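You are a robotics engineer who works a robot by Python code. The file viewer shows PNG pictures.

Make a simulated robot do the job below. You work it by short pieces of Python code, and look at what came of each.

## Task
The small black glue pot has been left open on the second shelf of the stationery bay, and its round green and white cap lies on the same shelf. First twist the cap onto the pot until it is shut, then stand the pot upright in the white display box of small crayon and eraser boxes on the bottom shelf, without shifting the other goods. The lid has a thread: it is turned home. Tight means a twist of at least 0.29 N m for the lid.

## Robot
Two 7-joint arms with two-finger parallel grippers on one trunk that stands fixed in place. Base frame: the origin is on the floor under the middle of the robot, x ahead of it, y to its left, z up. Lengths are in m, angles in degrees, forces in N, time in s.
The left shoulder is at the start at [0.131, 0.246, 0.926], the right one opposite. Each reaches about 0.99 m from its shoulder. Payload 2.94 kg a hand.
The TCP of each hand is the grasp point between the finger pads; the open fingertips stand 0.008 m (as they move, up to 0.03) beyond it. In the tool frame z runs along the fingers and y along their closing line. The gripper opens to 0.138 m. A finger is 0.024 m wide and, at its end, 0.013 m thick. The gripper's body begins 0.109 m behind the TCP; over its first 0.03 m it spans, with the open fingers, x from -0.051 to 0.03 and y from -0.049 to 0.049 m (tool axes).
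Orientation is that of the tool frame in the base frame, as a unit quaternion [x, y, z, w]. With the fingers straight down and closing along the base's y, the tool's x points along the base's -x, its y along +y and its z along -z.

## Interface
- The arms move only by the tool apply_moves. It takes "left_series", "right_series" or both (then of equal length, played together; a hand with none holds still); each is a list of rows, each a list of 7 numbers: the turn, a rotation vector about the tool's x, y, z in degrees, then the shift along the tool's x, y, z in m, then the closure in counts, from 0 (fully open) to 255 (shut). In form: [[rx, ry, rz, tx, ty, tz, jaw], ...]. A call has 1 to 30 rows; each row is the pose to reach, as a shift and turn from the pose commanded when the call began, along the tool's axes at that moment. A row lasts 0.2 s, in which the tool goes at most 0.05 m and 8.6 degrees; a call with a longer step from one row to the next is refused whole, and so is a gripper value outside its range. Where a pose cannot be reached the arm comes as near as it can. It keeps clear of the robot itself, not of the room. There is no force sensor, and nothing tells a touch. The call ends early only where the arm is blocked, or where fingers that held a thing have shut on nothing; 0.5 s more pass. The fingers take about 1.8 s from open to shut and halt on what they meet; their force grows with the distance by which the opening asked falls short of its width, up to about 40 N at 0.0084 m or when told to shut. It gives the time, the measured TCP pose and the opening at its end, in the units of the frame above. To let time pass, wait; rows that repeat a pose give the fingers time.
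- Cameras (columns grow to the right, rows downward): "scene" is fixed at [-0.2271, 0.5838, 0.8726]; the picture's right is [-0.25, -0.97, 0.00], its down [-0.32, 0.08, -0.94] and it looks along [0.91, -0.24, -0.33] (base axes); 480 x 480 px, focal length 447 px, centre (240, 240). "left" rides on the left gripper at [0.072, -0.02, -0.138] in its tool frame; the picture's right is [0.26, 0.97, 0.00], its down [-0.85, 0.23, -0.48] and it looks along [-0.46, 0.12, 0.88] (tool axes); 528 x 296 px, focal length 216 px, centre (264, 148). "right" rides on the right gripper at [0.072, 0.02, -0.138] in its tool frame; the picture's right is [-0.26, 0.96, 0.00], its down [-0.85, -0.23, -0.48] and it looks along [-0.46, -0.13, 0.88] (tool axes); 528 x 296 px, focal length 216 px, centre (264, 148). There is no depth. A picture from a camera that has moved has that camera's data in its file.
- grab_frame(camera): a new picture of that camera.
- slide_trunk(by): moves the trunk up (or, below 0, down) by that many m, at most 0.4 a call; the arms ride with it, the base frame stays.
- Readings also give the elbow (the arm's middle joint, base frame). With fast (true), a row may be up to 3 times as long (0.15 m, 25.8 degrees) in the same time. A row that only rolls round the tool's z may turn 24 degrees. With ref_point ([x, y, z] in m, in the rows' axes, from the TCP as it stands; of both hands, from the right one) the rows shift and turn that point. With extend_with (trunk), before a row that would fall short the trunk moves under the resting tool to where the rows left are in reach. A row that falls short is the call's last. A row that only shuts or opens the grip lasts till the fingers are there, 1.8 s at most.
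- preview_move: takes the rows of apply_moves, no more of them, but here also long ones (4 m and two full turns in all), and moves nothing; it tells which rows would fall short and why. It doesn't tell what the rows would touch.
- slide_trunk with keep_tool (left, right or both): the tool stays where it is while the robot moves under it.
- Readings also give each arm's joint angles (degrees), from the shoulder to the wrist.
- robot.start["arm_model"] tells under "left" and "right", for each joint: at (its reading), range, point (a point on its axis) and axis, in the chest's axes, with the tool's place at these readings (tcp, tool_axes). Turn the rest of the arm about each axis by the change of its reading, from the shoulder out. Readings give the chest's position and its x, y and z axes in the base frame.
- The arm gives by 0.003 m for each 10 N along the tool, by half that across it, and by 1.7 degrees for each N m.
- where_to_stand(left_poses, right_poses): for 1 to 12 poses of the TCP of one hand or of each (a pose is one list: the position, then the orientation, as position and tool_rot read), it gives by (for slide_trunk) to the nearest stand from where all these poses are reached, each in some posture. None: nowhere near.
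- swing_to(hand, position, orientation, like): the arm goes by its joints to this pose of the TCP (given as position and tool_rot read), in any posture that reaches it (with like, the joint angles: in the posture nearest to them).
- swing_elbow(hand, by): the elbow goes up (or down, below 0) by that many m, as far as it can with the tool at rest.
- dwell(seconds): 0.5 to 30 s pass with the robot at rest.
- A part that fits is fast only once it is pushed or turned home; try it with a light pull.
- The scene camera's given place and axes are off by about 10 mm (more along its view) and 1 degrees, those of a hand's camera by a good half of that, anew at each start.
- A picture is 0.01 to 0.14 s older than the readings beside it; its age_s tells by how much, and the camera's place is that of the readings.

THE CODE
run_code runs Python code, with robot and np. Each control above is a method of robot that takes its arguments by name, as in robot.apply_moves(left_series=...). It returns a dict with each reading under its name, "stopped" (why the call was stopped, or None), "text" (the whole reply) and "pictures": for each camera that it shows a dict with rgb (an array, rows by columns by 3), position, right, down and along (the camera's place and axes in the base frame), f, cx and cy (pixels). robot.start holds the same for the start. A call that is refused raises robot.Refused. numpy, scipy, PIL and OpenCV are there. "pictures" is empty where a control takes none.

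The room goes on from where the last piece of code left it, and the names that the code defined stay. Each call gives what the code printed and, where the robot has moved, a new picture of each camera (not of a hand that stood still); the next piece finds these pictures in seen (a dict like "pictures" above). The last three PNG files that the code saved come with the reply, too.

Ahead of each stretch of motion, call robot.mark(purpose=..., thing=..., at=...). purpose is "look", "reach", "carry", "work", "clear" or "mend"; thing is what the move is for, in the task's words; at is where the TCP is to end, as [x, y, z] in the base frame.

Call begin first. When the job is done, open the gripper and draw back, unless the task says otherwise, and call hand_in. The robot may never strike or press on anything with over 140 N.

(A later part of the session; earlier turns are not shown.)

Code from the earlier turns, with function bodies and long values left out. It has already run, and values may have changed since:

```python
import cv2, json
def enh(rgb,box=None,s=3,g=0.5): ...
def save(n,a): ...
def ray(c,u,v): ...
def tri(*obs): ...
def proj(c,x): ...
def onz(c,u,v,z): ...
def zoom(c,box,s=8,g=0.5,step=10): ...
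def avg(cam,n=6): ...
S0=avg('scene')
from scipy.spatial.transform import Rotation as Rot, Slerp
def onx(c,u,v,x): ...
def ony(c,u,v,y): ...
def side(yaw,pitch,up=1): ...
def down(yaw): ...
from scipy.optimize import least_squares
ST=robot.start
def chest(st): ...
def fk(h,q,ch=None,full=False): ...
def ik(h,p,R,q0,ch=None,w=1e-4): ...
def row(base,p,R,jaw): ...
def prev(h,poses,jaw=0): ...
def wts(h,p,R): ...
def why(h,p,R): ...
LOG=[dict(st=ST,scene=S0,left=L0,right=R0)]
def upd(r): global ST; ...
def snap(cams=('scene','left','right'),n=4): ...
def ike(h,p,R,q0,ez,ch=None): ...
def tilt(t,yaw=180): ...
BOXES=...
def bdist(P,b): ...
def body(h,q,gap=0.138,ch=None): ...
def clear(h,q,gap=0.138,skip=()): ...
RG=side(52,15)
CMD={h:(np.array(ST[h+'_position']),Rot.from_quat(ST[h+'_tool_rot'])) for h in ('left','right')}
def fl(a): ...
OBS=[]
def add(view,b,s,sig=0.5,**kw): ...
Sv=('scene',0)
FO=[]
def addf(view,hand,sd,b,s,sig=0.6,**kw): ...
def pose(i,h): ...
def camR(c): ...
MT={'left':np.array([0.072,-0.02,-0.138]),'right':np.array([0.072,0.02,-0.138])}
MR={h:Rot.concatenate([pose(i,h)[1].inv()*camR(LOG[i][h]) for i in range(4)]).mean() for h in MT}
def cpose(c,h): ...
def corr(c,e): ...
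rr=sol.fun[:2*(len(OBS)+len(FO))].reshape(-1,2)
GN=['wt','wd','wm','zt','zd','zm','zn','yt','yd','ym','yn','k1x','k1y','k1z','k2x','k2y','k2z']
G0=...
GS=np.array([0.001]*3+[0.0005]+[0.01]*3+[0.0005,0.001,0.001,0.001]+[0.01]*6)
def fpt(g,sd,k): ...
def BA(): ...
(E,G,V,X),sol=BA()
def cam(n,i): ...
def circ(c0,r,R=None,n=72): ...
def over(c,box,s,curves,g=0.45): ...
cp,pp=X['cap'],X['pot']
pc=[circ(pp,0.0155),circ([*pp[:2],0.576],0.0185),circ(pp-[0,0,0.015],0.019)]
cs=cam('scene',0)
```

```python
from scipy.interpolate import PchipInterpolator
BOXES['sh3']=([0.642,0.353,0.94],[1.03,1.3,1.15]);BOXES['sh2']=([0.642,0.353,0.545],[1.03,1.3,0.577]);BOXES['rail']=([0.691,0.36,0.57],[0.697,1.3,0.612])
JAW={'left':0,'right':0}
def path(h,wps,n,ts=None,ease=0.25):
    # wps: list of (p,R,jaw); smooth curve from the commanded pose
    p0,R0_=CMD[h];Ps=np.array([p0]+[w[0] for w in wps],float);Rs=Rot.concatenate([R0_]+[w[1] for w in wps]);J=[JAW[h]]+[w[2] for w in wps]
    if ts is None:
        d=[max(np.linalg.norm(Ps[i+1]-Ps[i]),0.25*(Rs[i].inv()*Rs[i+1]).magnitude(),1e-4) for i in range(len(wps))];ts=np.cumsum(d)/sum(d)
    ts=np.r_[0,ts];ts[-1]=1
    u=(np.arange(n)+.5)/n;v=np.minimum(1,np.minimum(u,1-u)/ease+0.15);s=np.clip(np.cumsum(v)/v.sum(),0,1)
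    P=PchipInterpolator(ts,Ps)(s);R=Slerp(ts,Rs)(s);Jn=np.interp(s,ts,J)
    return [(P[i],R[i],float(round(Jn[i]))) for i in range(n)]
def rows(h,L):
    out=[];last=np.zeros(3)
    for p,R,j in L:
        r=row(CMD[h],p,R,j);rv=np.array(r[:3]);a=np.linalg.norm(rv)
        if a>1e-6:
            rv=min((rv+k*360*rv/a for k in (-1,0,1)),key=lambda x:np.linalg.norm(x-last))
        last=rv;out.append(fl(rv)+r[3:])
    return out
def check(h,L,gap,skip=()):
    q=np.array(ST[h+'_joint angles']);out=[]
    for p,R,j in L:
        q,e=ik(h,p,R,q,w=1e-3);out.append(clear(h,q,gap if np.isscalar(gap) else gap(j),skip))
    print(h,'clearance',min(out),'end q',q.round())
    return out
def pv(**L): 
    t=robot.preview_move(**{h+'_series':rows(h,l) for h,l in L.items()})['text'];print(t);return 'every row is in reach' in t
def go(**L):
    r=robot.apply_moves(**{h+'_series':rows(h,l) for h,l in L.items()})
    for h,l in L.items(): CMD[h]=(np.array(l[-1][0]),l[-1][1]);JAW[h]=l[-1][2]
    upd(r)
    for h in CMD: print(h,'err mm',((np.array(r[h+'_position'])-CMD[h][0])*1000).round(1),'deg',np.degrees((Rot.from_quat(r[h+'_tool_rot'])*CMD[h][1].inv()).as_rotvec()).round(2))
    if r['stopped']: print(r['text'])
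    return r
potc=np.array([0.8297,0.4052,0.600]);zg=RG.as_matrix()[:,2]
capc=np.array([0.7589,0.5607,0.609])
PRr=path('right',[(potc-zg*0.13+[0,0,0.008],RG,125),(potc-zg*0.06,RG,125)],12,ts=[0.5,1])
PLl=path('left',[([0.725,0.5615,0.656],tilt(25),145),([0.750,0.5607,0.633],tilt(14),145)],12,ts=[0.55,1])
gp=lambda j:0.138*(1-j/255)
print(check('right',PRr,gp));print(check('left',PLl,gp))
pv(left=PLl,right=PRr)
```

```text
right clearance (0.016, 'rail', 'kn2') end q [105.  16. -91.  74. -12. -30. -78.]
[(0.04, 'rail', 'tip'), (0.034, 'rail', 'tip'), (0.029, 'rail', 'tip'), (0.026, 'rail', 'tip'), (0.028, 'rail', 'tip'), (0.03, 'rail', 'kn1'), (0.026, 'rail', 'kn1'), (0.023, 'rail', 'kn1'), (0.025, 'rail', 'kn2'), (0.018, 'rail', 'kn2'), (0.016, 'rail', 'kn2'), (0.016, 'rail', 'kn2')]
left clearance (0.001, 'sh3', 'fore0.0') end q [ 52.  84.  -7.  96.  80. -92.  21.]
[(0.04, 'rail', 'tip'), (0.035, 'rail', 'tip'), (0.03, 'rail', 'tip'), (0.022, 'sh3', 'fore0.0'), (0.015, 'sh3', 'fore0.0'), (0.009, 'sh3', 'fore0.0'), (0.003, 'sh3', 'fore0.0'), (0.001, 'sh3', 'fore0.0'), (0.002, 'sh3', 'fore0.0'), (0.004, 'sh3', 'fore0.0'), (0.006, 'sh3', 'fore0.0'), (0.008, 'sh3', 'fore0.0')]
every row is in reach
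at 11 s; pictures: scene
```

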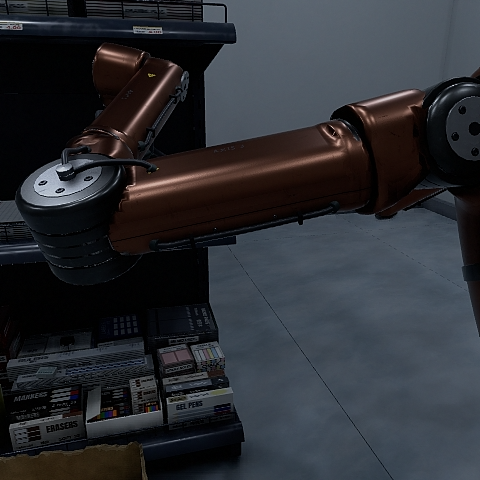

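```python
PLl=path('left',[([0.722,0.5615,0.652],tilt(30),145),([0.748,0.5607,0.627],tilt(18),145)],12,ts=[0.5,1])
check('left',PLl,gp)
if pv(left=PLl,right=PRr):
    robot.mark(purpose='reach',thing='cap (left hand) and glue pot (right hand)',at=fl(capc))
    r=go(left=PLl,right=PRr)
    d=snap();i=len(LOG)-1
    save('a.png',over(cam('left',i),(130,40,400,240),5,[circ(cp,0.0185),circ([*cp[:2],0.576],0.0185)]))
    save('b.png',over(cam('right',i),(40,10,400,230),4,pc+[circ(cp,0.0185),circ([*cp[:2],0.576],0.0185)]))
```

```text
left clearance (0.015, 'sh3', 'fore0.0') end q [ 44.  85.  -2. 100.  79. -87.  22.]
every row is in reach
stopped None t 13.9
left [0.7474, 0.5611, 0.6262] [0.0, 0.988, -0.001, 0.156] gap 0.0591 [43.8, 87.6, -4.0, 100.4, 81.0, -84.1, 22.7] elbow [0.3166, 0.6037, 0.8018]
right [0.794, 0.3587, 0.6138] [0.713, 0.349, 0.547, -0.267] gap 0.0708 [105.0, 16.6, -90.9, 75.2, -12.2, -30.8, -78.1] elbow [0.5754, -0.1786, 0.7376]
chest [0.169, 0.0001, 0.8317] [0.8823, -0.0003, -0.4706] [-0.002, 0.732]
left err mm [-0.6  0.4 -0.8] deg [-0.11  0.05 -0.02]
right err mm [-0.  -0.8 -1.7] deg [-0.07 -0.02  0.12]
LOG 4
at 14 s; pictures: scene, right, left, a.png, b.png
```

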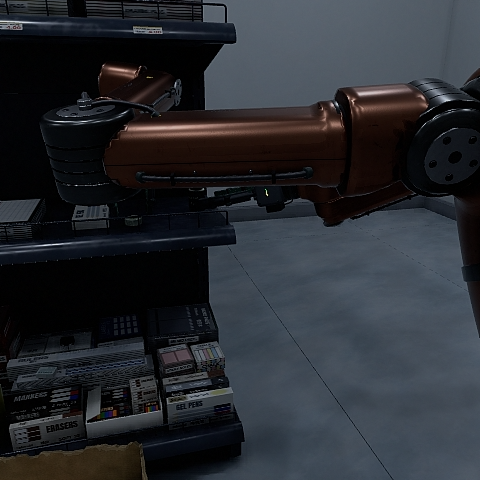

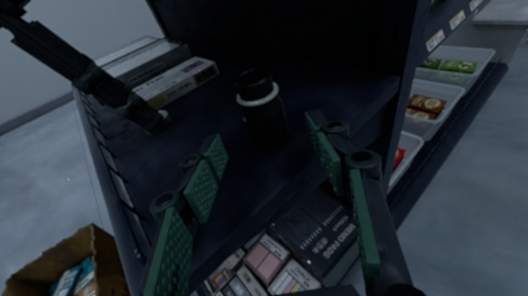

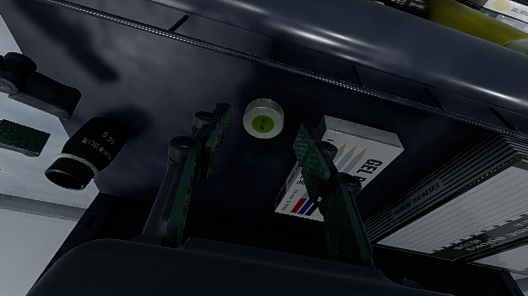

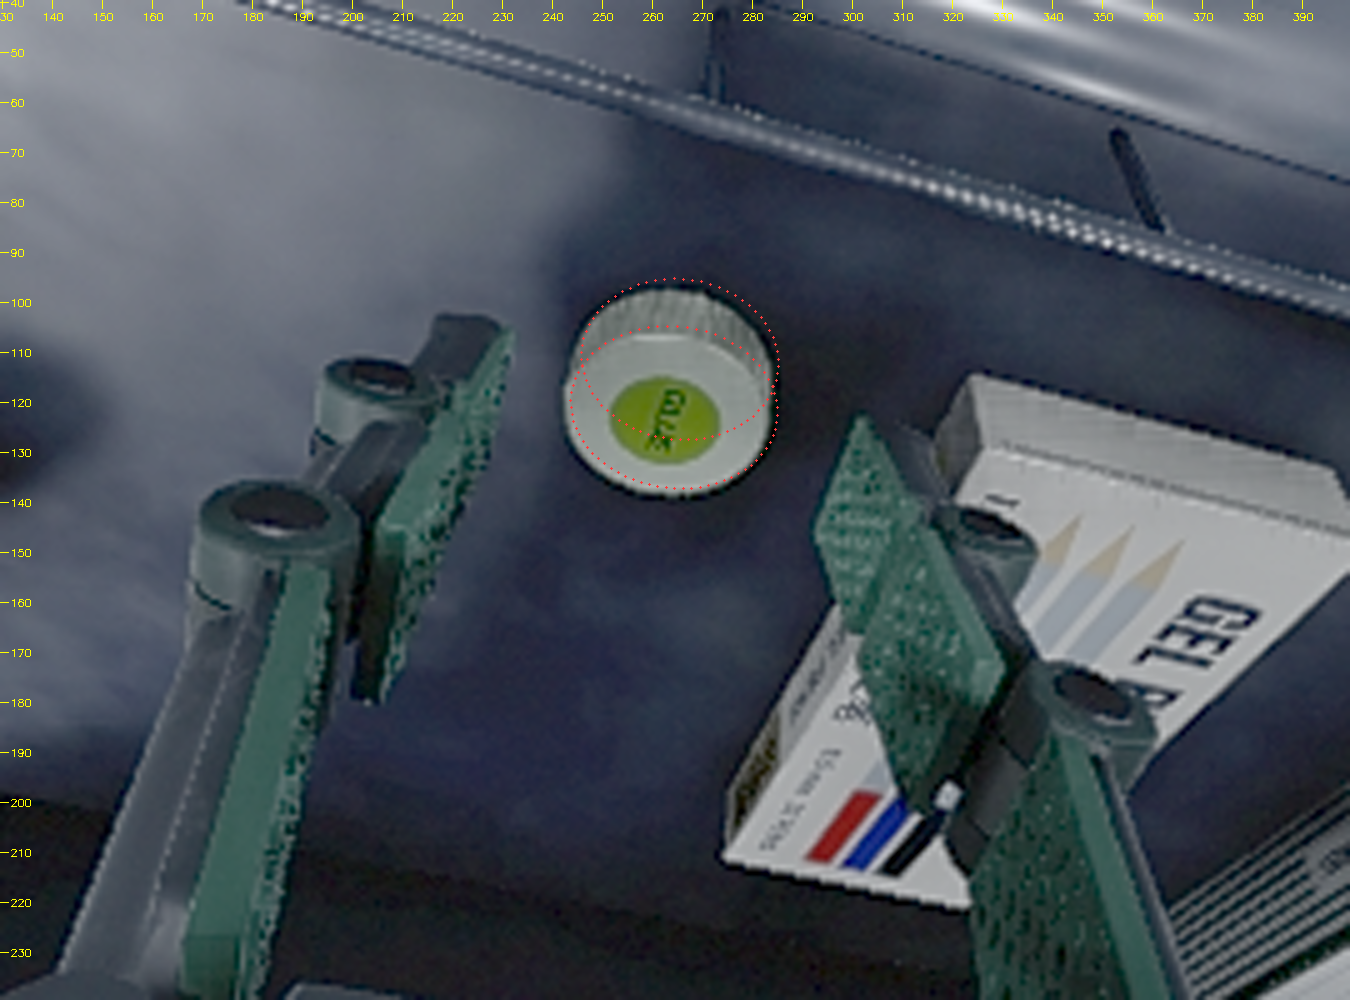

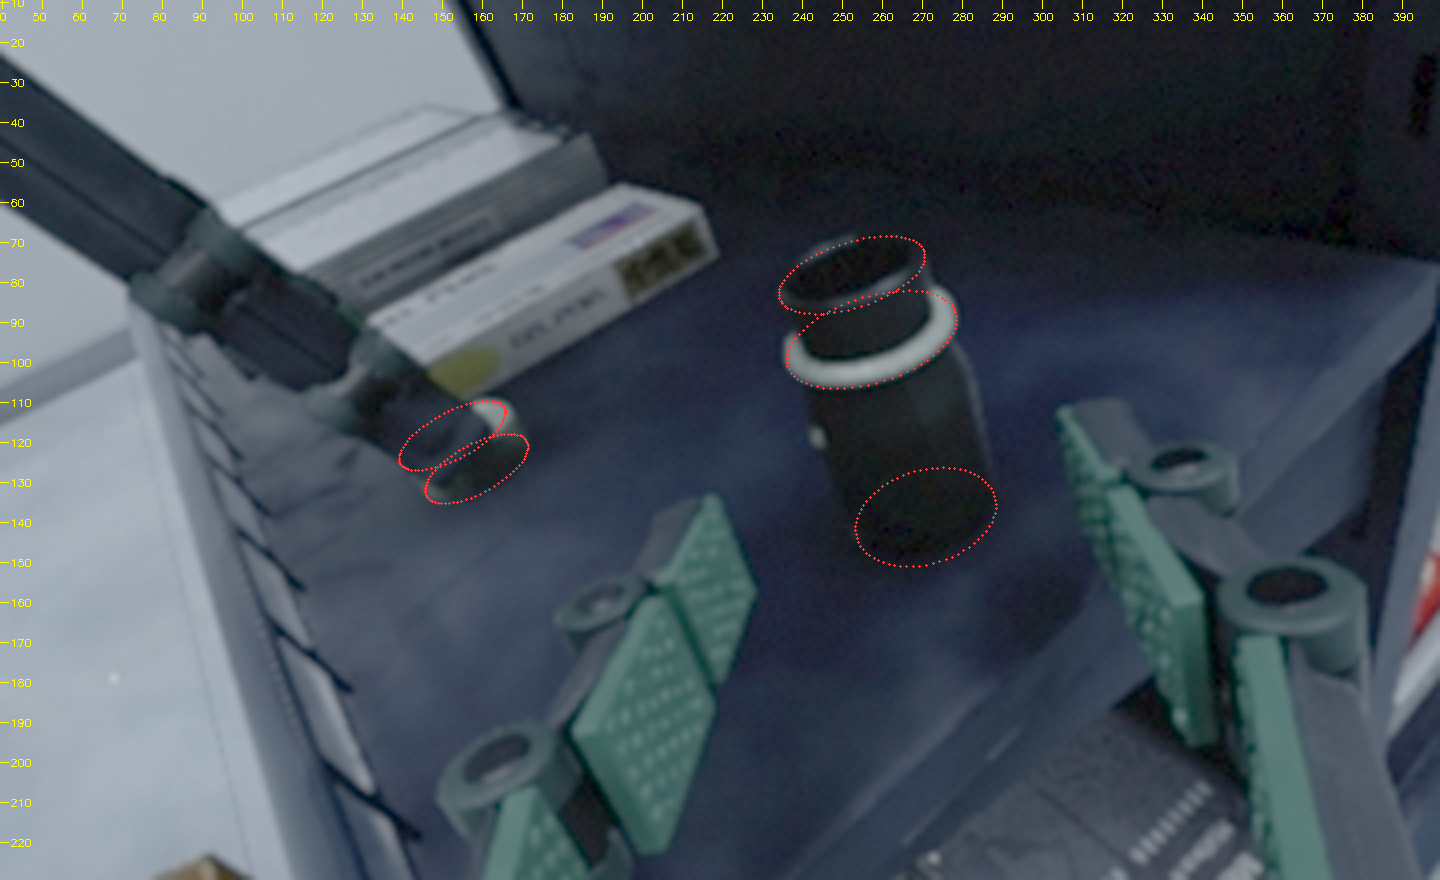

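```python
add(('left',4),(130,40),5,cap=(665,420),gFRb=(972,373),gFRt=(980,447),gBR=(722,858),gFLb=(1335,470),f4=(1117,132))
add(('right',4),(40,10),4,pot=(852,274),gBR=(702,205),gBL=(624,183))
(E,G,V,X),sol=BA()
for k in E:print(k,(E[k][:3]*1000).round(1),np.degrees(E[k][3:]).round(2))
for k in ('cap','pot','f0','f3','gFRb','gFRt'):print(k,X[k].round(4))
def tcam(h):
    M=MR[h].as_matrix();return corr(dict(position=MT[h],right=M[:,0],down=M[:,1],along=M[:,2],f=216.4,cx=264.,cy=148.),E[h])
g=dict(zip(GN,G))
for h,b,s,L in (('left',(130,40),5,[('k1',380,375),('k2',277,510),('k1',987,523),('k2',1093,694),('tT',515,328),('tT',860,412)]),('right',(40,10),4,[('k1',600,601),('k2',497,758),('k1',1178,459),('k2',1287,586),('tT',716,492),('tT',1057,410)])):
    for k,x,y in L:
        p0=fpt(G,1,k);q=onx(tcam(h),b[0]+x/s,b[1]+y/s,p0[0]);print(h,k,q,'tip z',round(q[2]-p0[2]+g['zt'],4))
for h,k in (('left','cap'),('right','pot')):
    c=cam(h,4);t=tcam(h);loc=t['position']+camR(t).apply(camR(c).inv().apply(X[k]-c['position']))
    print(h,'in tool',loc.round(4),'by cmd',(CMD[h][0]+CMD[h][1].apply(loc)).round(4))
pp=X['pot'];cp=X['cap'];pc=[circ(pp,0.0158),circ([*pp[:2],0.576],0.017),circ(pp-[0,0,0.014],0.0195),circ([*pp[:2],0.61],0.02)]
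save('a.png',over(cam('left',4),(20,90,160,210),9,pc))
```

```text
scene [ 4.8 -0.2  7.2] [ 0.24  0.49 -0.05]
left [-1.   4.1 -3.7] [-0.1   0.21  0.12]
right [-0.3 -2.5  3.2] [ 0.37 -0.09 -0.44]
cap [0.7593 0.5603 0.5903]
pot [0.8305 0.4048 0.6436]
f0 [0.6944 0.3625 0.5765]
f3 [0.6945 0.5513 0.5757]
gFRb [0.7424 0.6132 0.5761]
gFRt [0.7421 0.6119 0.5977]
left k1 [ 0.0116 -0.0442 -0.0042] tip z 0.03
left k2 [ 0.0124 -0.045  -0.0463] tip z 0.029
left k1 [ 0.0116  0.0444 -0.0031] tip z 0.0311
left k2 [ 0.0124  0.0447 -0.0456] tip z 0.0297
left tT [ 0.0118 -0.0297  0.0279] tip z 0.0279
left tT [0.0118 0.0303 0.0306] tip z 0.0306
right k1 [ 0.0116 -0.0495 -0.0071] tip z 0.0271
right k2 [ 0.0124 -0.0502 -0.0474] tip z 0.0279
right k1 [ 0.0116  0.0495 -0.0052] tip z 0.029
right k2 [ 0.0124  0.0503 -0.0471] tip z 0.0282
right tT [ 0.0118 -0.0357  0.0303] tip z 0.0303
right tT [0.0118 0.0355 0.0287] tip z 0.0287
left in tool [-0.0013 -0.0008  0.0379] by cmd [0.7609 0.5599 0.5914]
right in tool [0.0435 0.0021 0.0494] by cmd [0.8319 0.4047 0.6448]
at 14 s; pictures: a.png
```

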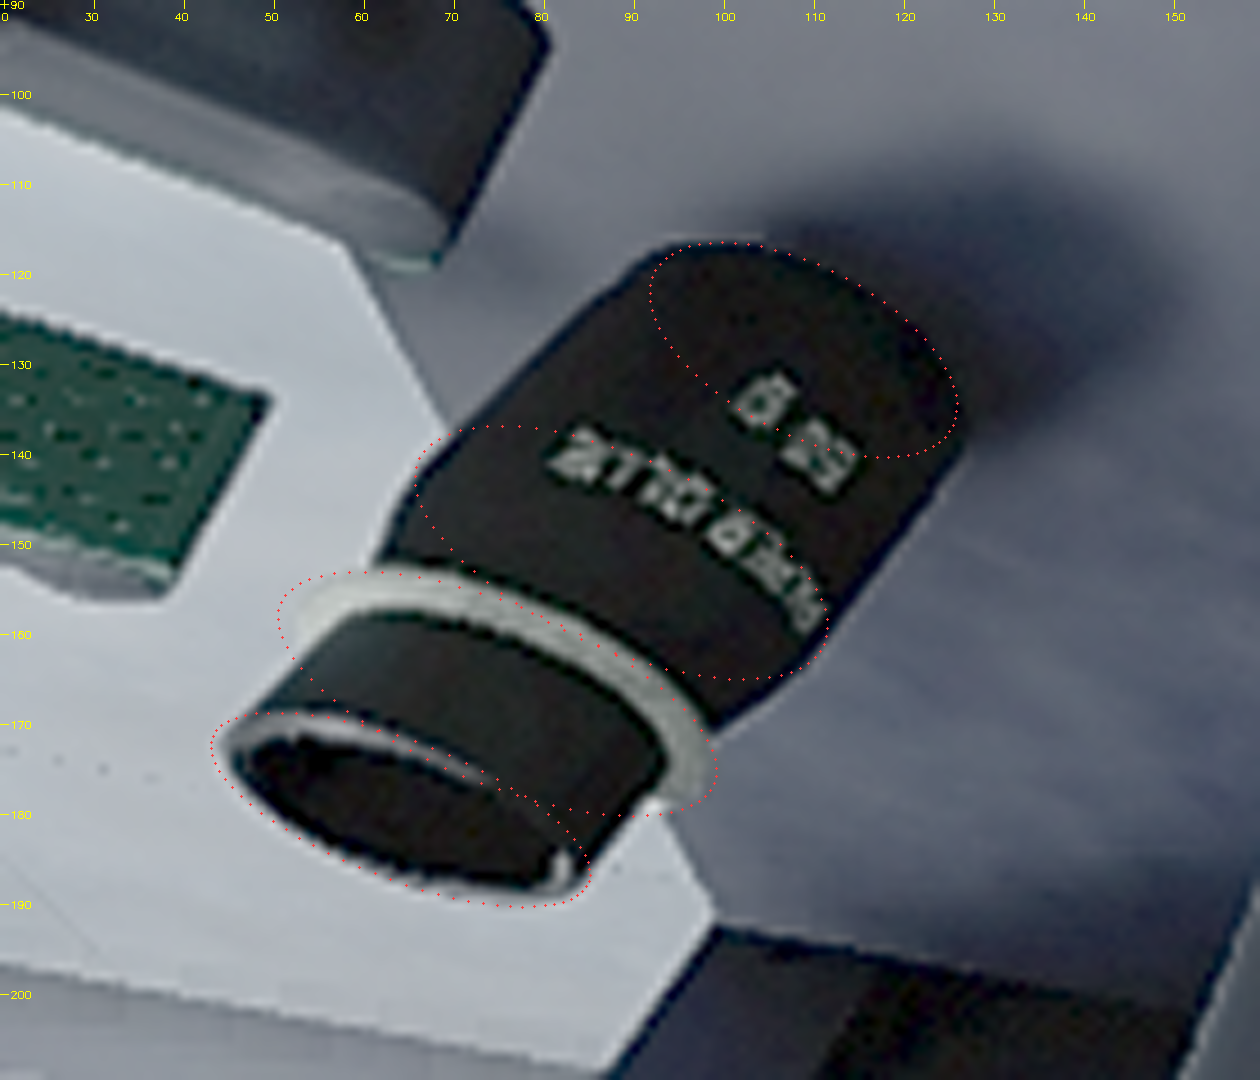

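```python
potc=np.array([0.8315,0.4047,0.599]);capc=np.array([0.7605,0.5600,0.6095])
pg=potc-zg*0.015
PRr=path('right',[(pg,RG,125)],7)+[(pg,RG,215)]
PLl=path('left',[(capc,tilt(0),145)],7)+[(capc,tilt(0),215)]
check('right',PRr[:-1],gp);check('left',PLl[:-1],gp,('sh2',))
if pv(left=PLl,right=PRr):
    robot.mark(purpose='reach',thing='cap (left hand) and glue pot (right hand)',at=fl(capc))
    r=go(left=PLl,right=PRr)
    d=snap();i=len(LOG)-1
    save('a.png',over(cam('left',i),(20,40,400,260),4,pc+[circ(cp,0.0185),circ([*cp[:2],0.576],0.0185)]))
    save('b.png',over(cam('right',i),(40,10,400,230),4,pc+[circ(cp,0.0185),circ([*cp[:2],0.576],0.0185)]))
```

```text
right clearance (0.008, 'sh2', 'tip') end q [104.   9. -89.  59. -14. -23. -78.]
left clearance (0.018, 'sh3', 'fore0.0') end q [  70.   77.  -22.   81.   79. -106.   16.]
every row is in reach
stopped None t 16.7
left [0.7612, 0.5605, 0.6103] [0.0, 1.0, -0.001, 0.0] gap 0.0366 [70.9, 78.0, -24.3, 81.1, 80.3, -104.5, 16.2] elbow [0.4086, 0.561, 0.7866]
right [0.8229, 0.3946, 0.6] [0.714, 0.349, 0.546, -0.266] gap 0.0382 [104.4, 8.9, -89.1, 59.7, -13.9, -22.9, -77.6] elbow [0.558, -0.132, 0.7207]
chest [0.1707, 0.0003, 0.8303] [0.8818, -0.0004, -0.4717] [-0.002, 0.732]
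left err mm [0.7 0.5 0.8] deg [-0.11  0.    0.  ]
right err mm [ 0.3  1.3 -2.9] deg [-0.22  0.08  0.04]
LOG 5
at 17 s; pictures: scene, right, left, a.png, b.png
```

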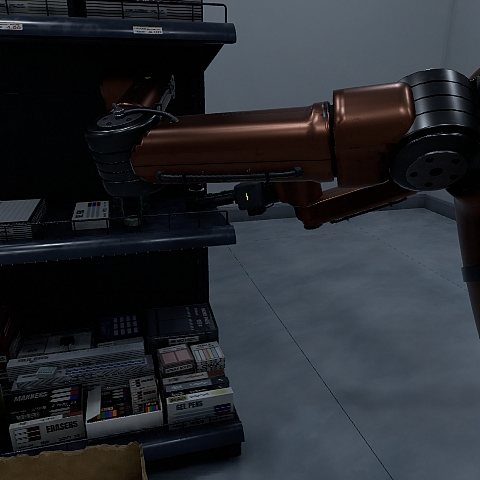

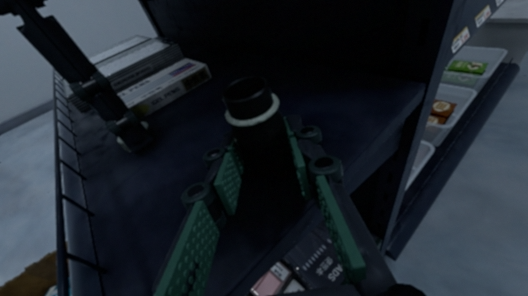

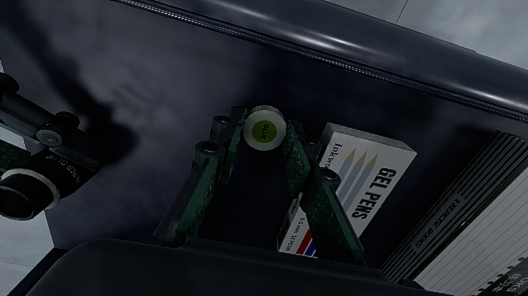

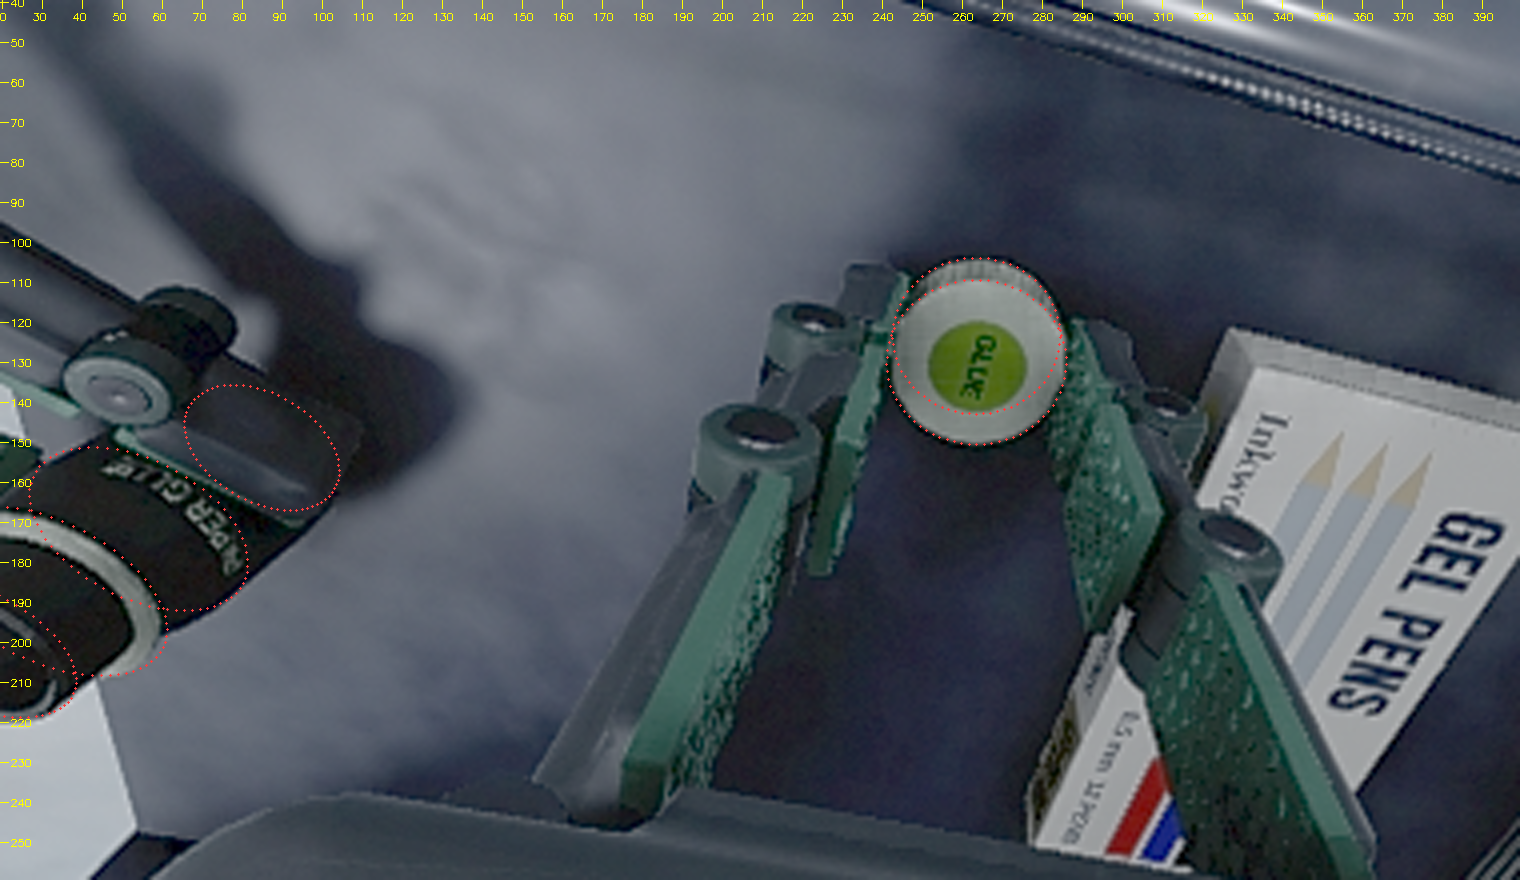

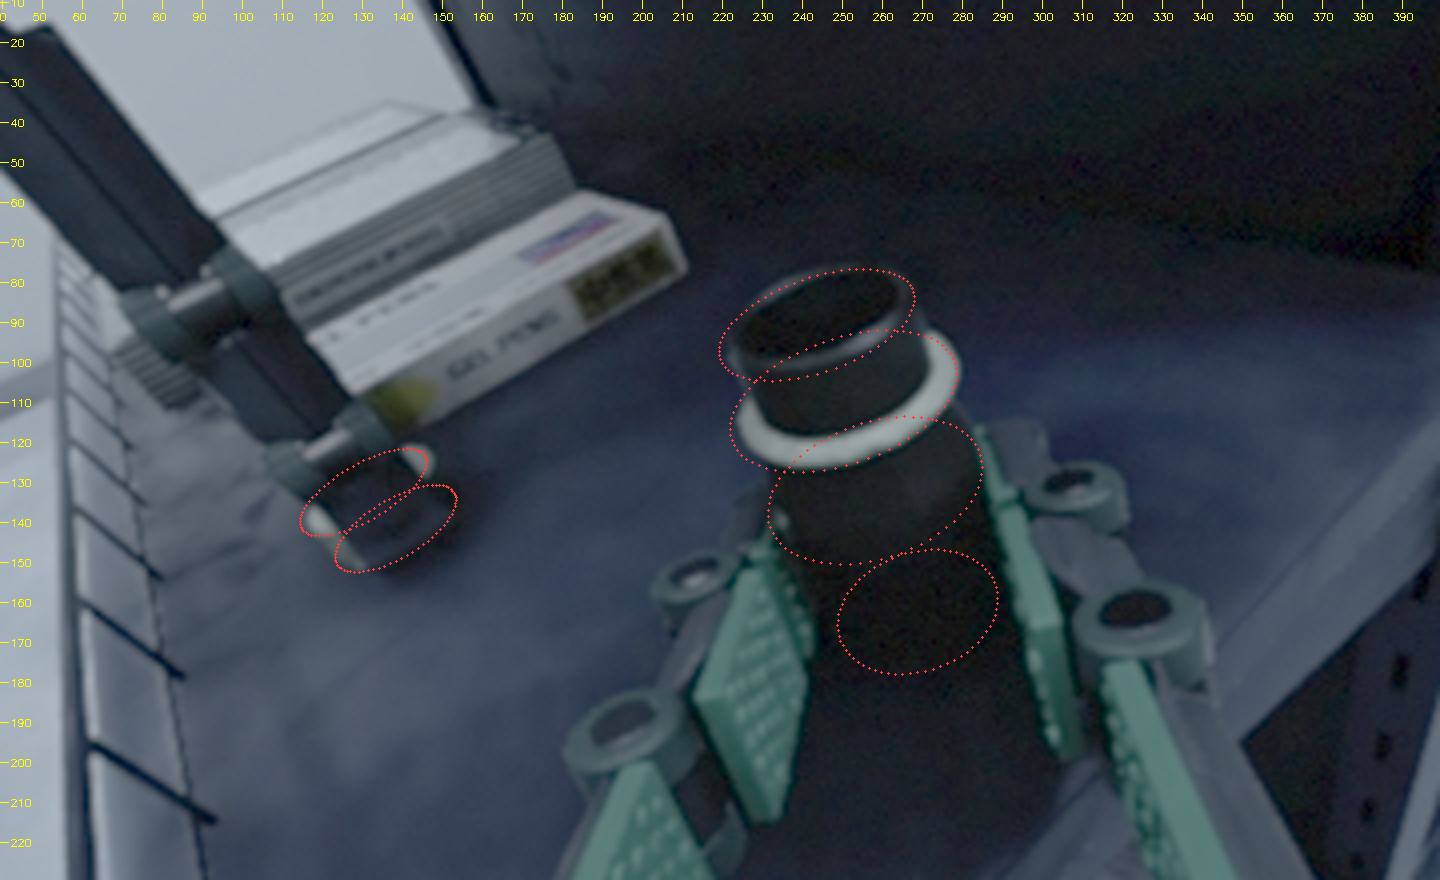

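```python
W=np.array([0.66,0.20,0.535]);wg=W-zg*0.015
PRr=path('right',[(pg+[-0.006,-0.008,0.018],RG,215),([0.735,0.28,0.615],RG,215),(wg,RG,215),(wg,RG,215)],24,ts=[0.07,0.4,0.8,1])
hov=np.array([W[0],W[1],W[2]+0.0455+0.033+0.02])
PLl=path('left',[([0.757,0.558,0.632],tilt(17),215),([0.738,0.545,0.668],tilt(35,185),215),([0.685,0.41,0.672],tilt(30,215),215),([0.662,0.26,0.66],tilt(12,248),215),(hov,tilt(0,265),215)],24,ts=[0.13,0.28,0.53,0.8,1])
print(check('right',PRr,0.038));print(check('left',PLl,0.037))
pv(left=PLl,right=PRr)
```

```text
right clearance (0.011, 'sh2', 'tip') end q [ 89.  38. -97. 112. -31. -49. -76.]
[(0.011, 'sh2', 'tip'), (0.018, 'sh2', 'tip'), (0.025, 'sh2', 'tip'), (0.025, 'sh2', 'tip'), (0.025, 'sh2', 'tip'), (0.024, 'sh2', 'tip'), (0.023, 'sh2', 'tip'), (0.023, 'sh2', 'tip'), (0.03, 'sh2', 'tip'), (0.041, 'sh2', 'tip'), (0.052, 'sh2', 'tip'), (0.064, 'sh2', 'tip'), (0.077, 'sh2', 'tip'), (0.091, 'sh2', 'tip'), (0.104, 'sh2', 'tip'), (0.114, 'sh2', 'tip'), (0.121, 'sh2', 'tip'), (0.123, 'sh2', 'tip'), (0.123, 'sh2', 'tip'), (0.123, 'sh2', 'tip'), (0.123, 'sh2', 'tip'), (0.123, 'sh2', 'tip'), (0.123, 'sh2', 'tip'), (0.123, 'sh2', 'tip')]
left clearance (0.004, 'sh2', 'tip') end q [  82.   61.  -31.  125.   90. -115.  162.]
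[(0.004, 'sh2', 'tip'), (0.007, 'sh2', 'tip'), (0.011, 'sh2', 'tip'), (0.014, 'sh3', 'fore0.0'), (0.011, 'sh3', 'fore0.0'), (0.007, 'sh3', 'fore0.0'), (0.013, 'sh3', 'fore0.0'), (0.03, 'sh3', 'fore0.0'), (0.032, 'sh3', 'fore0.0'), (0.029, 'rail', 'tip'), (0.025, 'rail', 'tip'), (0.024, 'rail', 'tip'), (0.027, 'rail', 'tip'), (0.03, 'rail', 'tip'), (0.027, 'sh3', 'fore0.0'), (0.032, 'sh3', 'fore0.0'), (0.043, 'sh3', 'fore0.1'), (0.044, 'sh3', 'fore0.1'), (0.051, 'sh3', 'fore0.1'), (0.055, 'sh3', 'fore0.3'), (0.058, 'sh3', 'fore0.3'), (0.061, 'sh3', 'fore0.3'), (0.064, 'sh3', 'fore0.3'), (0.066, 'sh3', 'fore0.3')]
every row is in reach
at 17 s; pictures: scene
```

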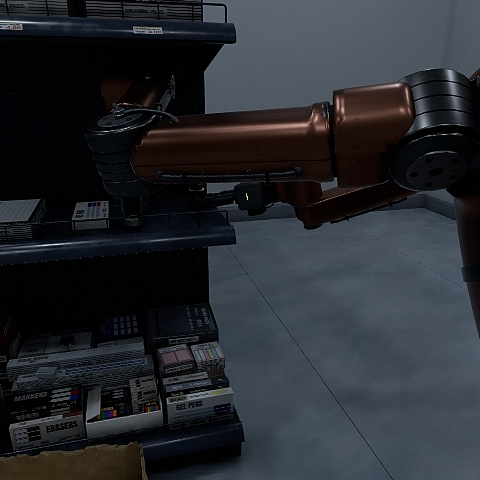

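```python
robot.mark(purpose='carry',thing='cap to the mouth of the glue pot, which the right hand holds upright',at=fl(hov))
r=go(left=PLl,right=PRr)
d=snap(n=8);i=len(LOG)-1
save('a.png',zoom(cam('left',i),(205,70,335,180),10,g=0.45))
save('b.png',zoom(cam('right',i),(170,0,320,150),8,g=0.45))
save('c.png',zoom(cam('scene',i),(270,170,370,270),11,g=0.5))
```

```text
stopped None t 22.1
left [0.6608, 0.1992, 0.6354] [-0.676, 0.737, -0.002, 0.0] gap 0.0366 [94.6, 71.3, -49.9, 125.2, 95.4, -100.0, 161.0] elbow [0.4835, 0.5037, 0.8279]
right [0.6494, 0.1889, 0.5385] [0.713, 0.348, 0.547, -0.266] gap 0.0382 [89.6, 38.4, -97.4, 112.5, -31.3, -49.0, -76.2] elbow [0.5471, -0.346, 0.6784]
chest [0.1699, 0.0005, 0.83] [0.8815, -0.0001, -0.4722] [-0.002, 0.732]
left err mm [ 0.8 -0.8  1.9] deg [-0.17 -0.15  0.06]
right err mm [-1.7  0.3 -0.4] deg [-0.09 -0.03 -0.03]
LOG 6
at 22 s; pictures: scene, right, left, a.png, b.png, c.png
```

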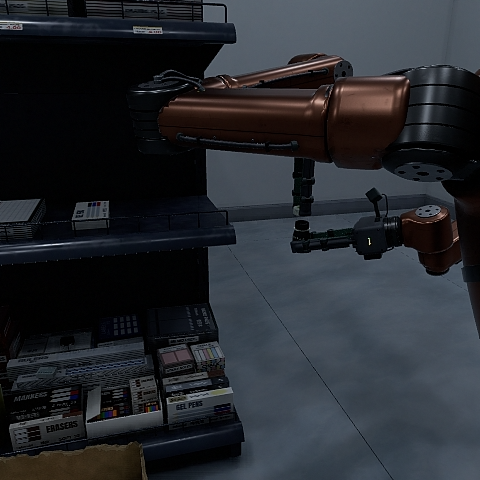

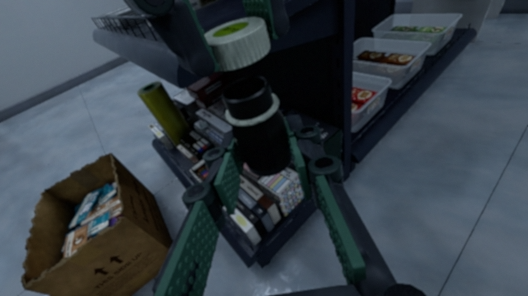

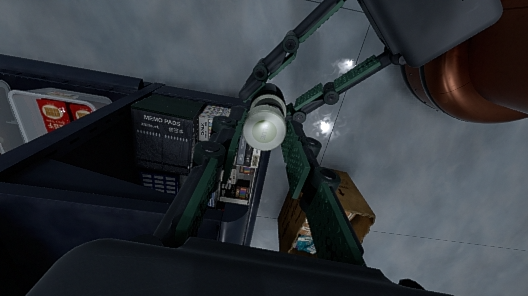

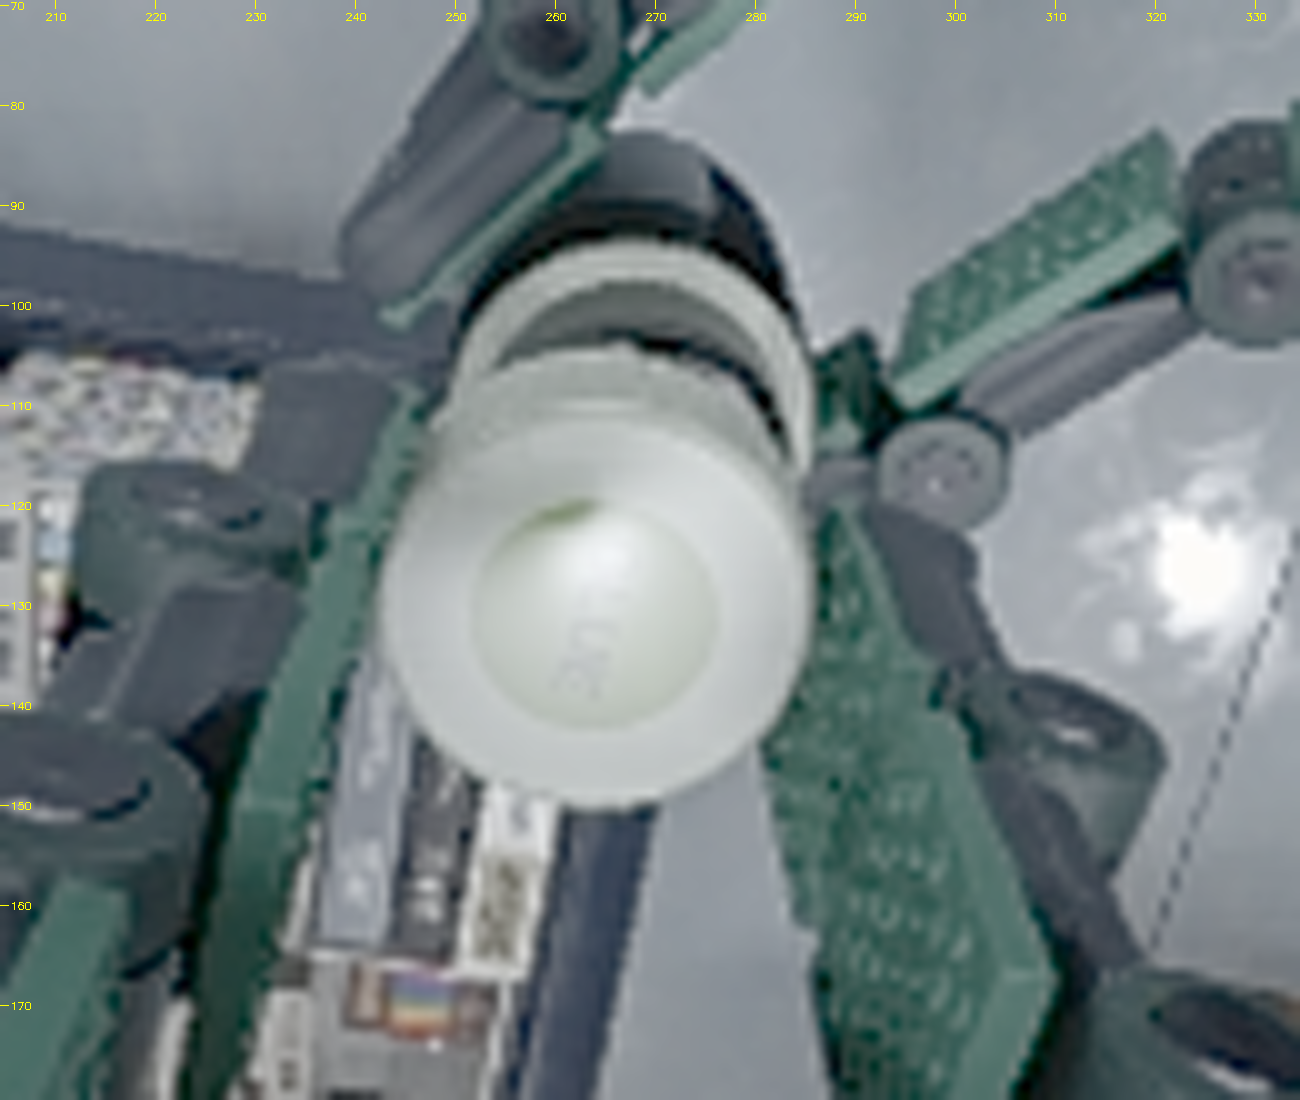

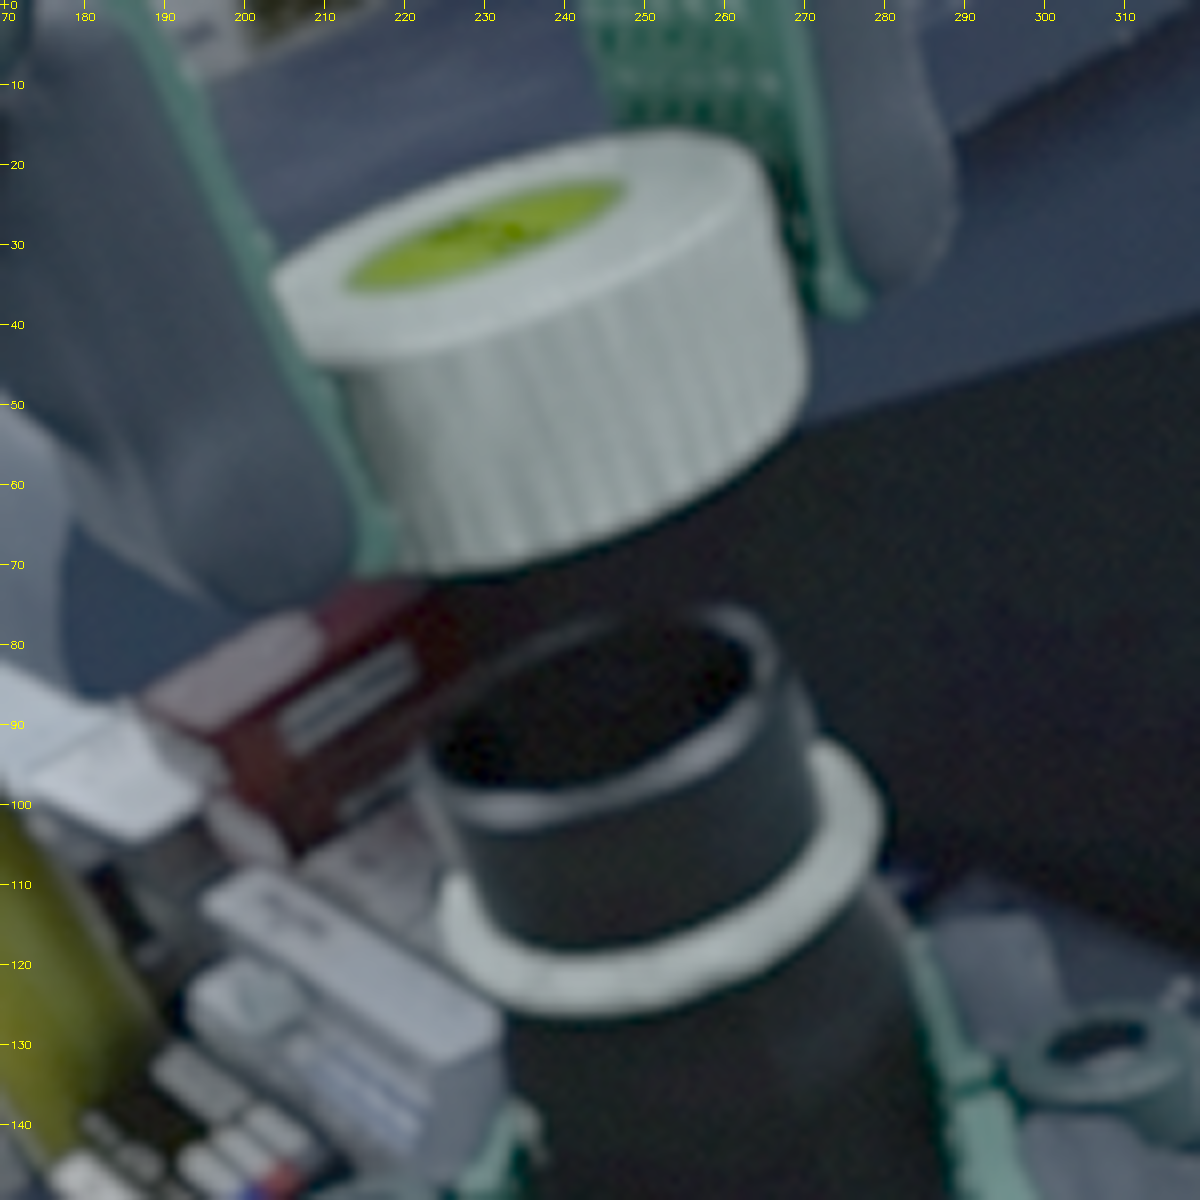

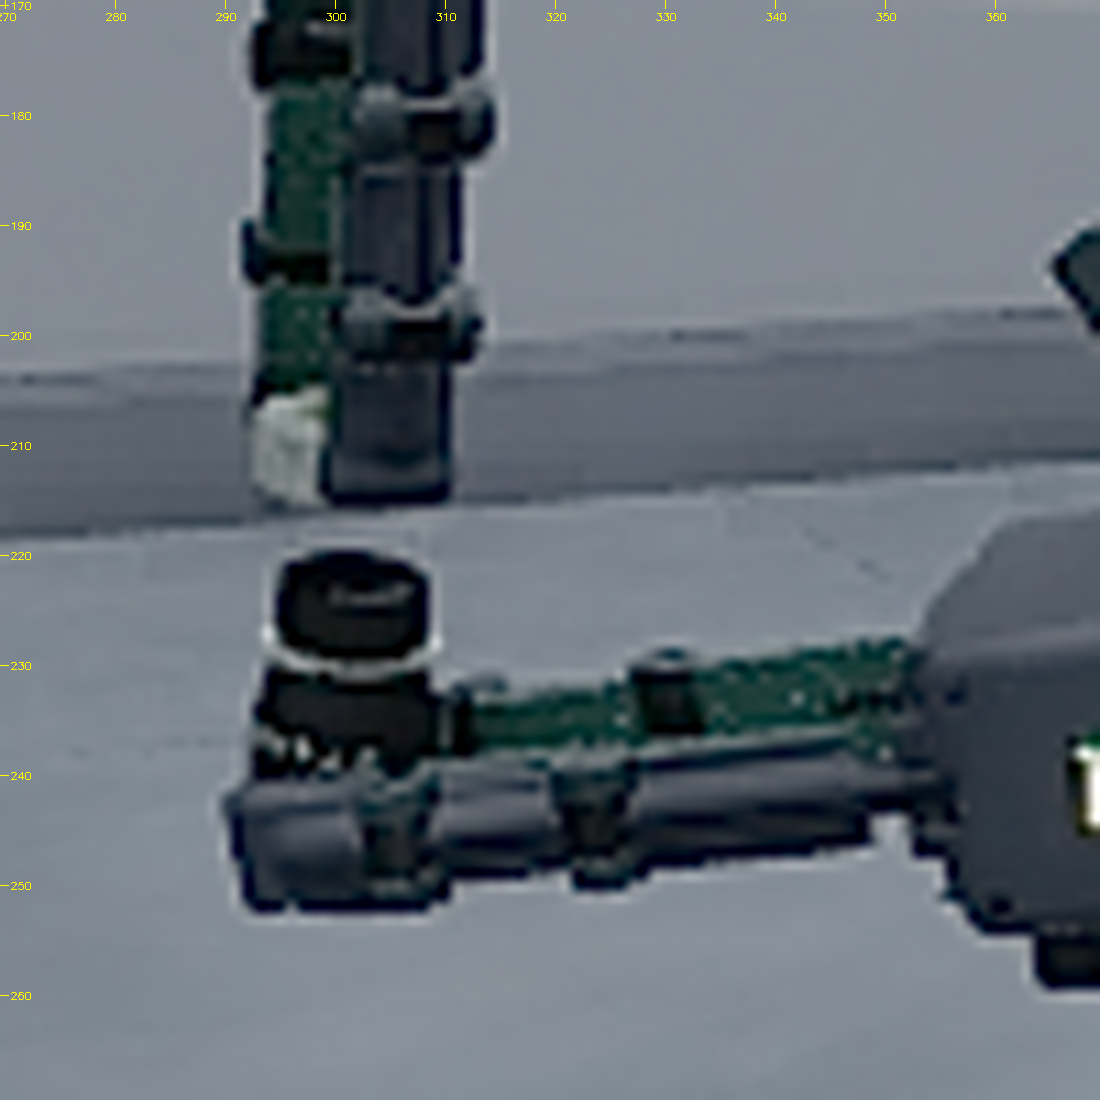

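```python
def Z(b,s,L): return np.array(b)+np.array(L)/s
EP=[('right','ct',Z((170,0),8,[(330,245),(400,205),(480,172),(560,147),(660,129),(730,135),(758,165),(720,213),(650,258),(560,302),(460,340),(380,360),(320,360)])),
('right','cg',Z((170,0),8,[(345,283),(400,240),(480,205),(560,183),(625,187),(590,220),(520,255),(430,284),(375,292)])),
('right','cb',Z((170,0),8,[(410,573),(480,574),(560,558),(640,528),(720,485),(780,438),(806,390)])),
('right','nt',Z((170,0),8,[(412,760),(440,700),(500,657),(580,622),(730,604),(775,640),(770,700),(720,762),(650,800),(560,826),(490,828),(440,805)])),
('right','ro',Z((170,0),8,[(440,920),(470,982),(530,1010),(600,1018),(680,1005),(760,970),(830,920),(875,860),(883,810)])),
('right','nb',Z((170,0),8,[(475,890),(510,940),(580,953),(660,943),(740,910),(800,862),(818,815)])),
('left','ct',Z((205,70),10,[(380,610),(400,700),(460,770),(540,803),(600,808),(680,793),(750,748),(795,680),(812,600),(795,520),(600,400),(500,425),(420,490)])),
('left','cg',Z((205,70),10,[(472,612),(595,730),(720,612),(595,498),(510,697),(683,695),(510,530)])),
('left','cb',Z((205,70),10,[(600,343),(520,358),(700,372),(760,425),(450,410)])),
('left','ro',Z((205,70),10,[(452,385),(480,318),(540,263),(630,238),(720,258),(785,318),(813,400),(808,465)])),
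('left','nb',Z((205,70),10,[(500,358),(550,305),(630,280),(710,300),(765,355),(783,420)]))]
def cres(c,uv,c0,r,R):
    Q=proj(c,circ(c0,r,R,361));out=[]
    for p in uv:
        k=np.linalg.norm(Q[:-1]-p,axis=1).argmin();t=Q[k+1]-Q[k];t/=np.linalg.norm(t);e=p-Q[k];out.append(t[0]*e[1]-t[1]*e[0])
    return out
def model(x):
    c0=x[0:3];Rc=Rot.from_rotvec([*x[3:5],0]);n0=x[5:8];Rn=Rot.from_rotvec([*x[8:10],0]);rt,rg_,rb,hc,rn,rr_,hn,hr=x[10:18]
    uc=Rc.apply([0,0,1]);un=Rn.apply([0,0,1])
    return dict(ct=(c0+uc*hc,rt,Rc),cg=(c0+uc*hc,rg_,Rc),cb=(c0,rb,Rc),nt=(n0,rn,Rn),nb=(n0-un*hn,rn,Rn),ro=(n0-un*hr,rr_,Rn))
x0=np.r_[0.66,0.2,0.6,0,0,0.66,0.2,0.58,0,0,0.0183,0.01,0.0185,0.0145,0.0155,0.019,0.013,0.0145,np.zeros(12)]
def f(x):
    M=model(x);C={'left':corr(cam('left',6),x[18:24]),'right':corr(cam('right',6),x[24:30])};r=[]
    for h,k,uv in EP:r+=list(np.array(cres(C[h],uv,*M[k]))/0.4)
    return np.r_[r,x[18:30]/np.tile(np.r_[[.0012]*3,[.002]*3],2)]
s=least_squares(f,x0,x_scale=0.002,diff_step=None);xf=s.x
print('rms',np.sqrt(np.mean(s.fun**2)))
print('cap bottom',xf[:3].round(4),np.degrees(xf[3:5]).round(1),'neck top',xf[5:8].round(4),np.degrees(xf[8:10]).round(1));print((xf[10:18]*1000).round(1));print((xf[18:]*1000).round(1))
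cov=np.linalg.inv(s.jac.T@s.jac);A=np.zeros((3,30));A[:,:3]=np.eye(3);A[:,5:8]=-np.eye(3);print('rel',((xf[:3]-xf[5:8])*1000).round(2),'sd',np.sqrt(np.diag(A@cov@A.T))*1000,np.degrees(np.sqrt(np.diag(cov))[[3,4,8,9]]))
C6={'left':corr(cam('left',6),xf[18:24]),'right':corr(cam('right',6),xf[24:30])}
def intool(h,c,P):
    t=tcam(h);return t['position']+camR(t).apply(camR(c).inv().apply(P-c['position']))
print('cap in left tool',intool('left',C6['left'],xf[:3]).round(4),'neck in left tool',intool('left',C6['left'],xf[5:8]).round(4),'neck in right tool',intool('right',C6['right'],xf[5:8]).round(4))
cv_=[circ(*m) for m in model(xf).values()]
save('a.png',over(C6['left'],(225,80,305,160),12,cv_));save('b.png',over(C6['right'],(190,5,300,135),8,cv_));save('c.png',over(cam('scene',6),(280,195,325,245),18,cv_))
```

```text
rms 1.1600903282419075
cap bottom [0.6613 0.1993 0.6014] [ 0.4 -0.7] neck top [0.6567 0.1978 0.5836] [ 2.  -2.5]
[18.2  9.8 18.2 14.3 14.9 18.8 12.2 15.1]
[-0.2  0.1  0.2 -0.6  0.4  0.3 -0.   0.1 -0.3  0.2  0.4 -0.6]
rel [ 4.64  1.54 17.8 ] sd [0.19017419 0.34504941 0.33642683] [0.28463837 0.28114706 0.48290176 0.4863581 ]
cap in left tool [-0.0002 -0.      0.0338] neck in left tool [0.0017 0.0045 0.0516] neck in right tool [0.047  0.0002 0.0006]
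at 22 s; pictures: a.png, b.png, c.png
```

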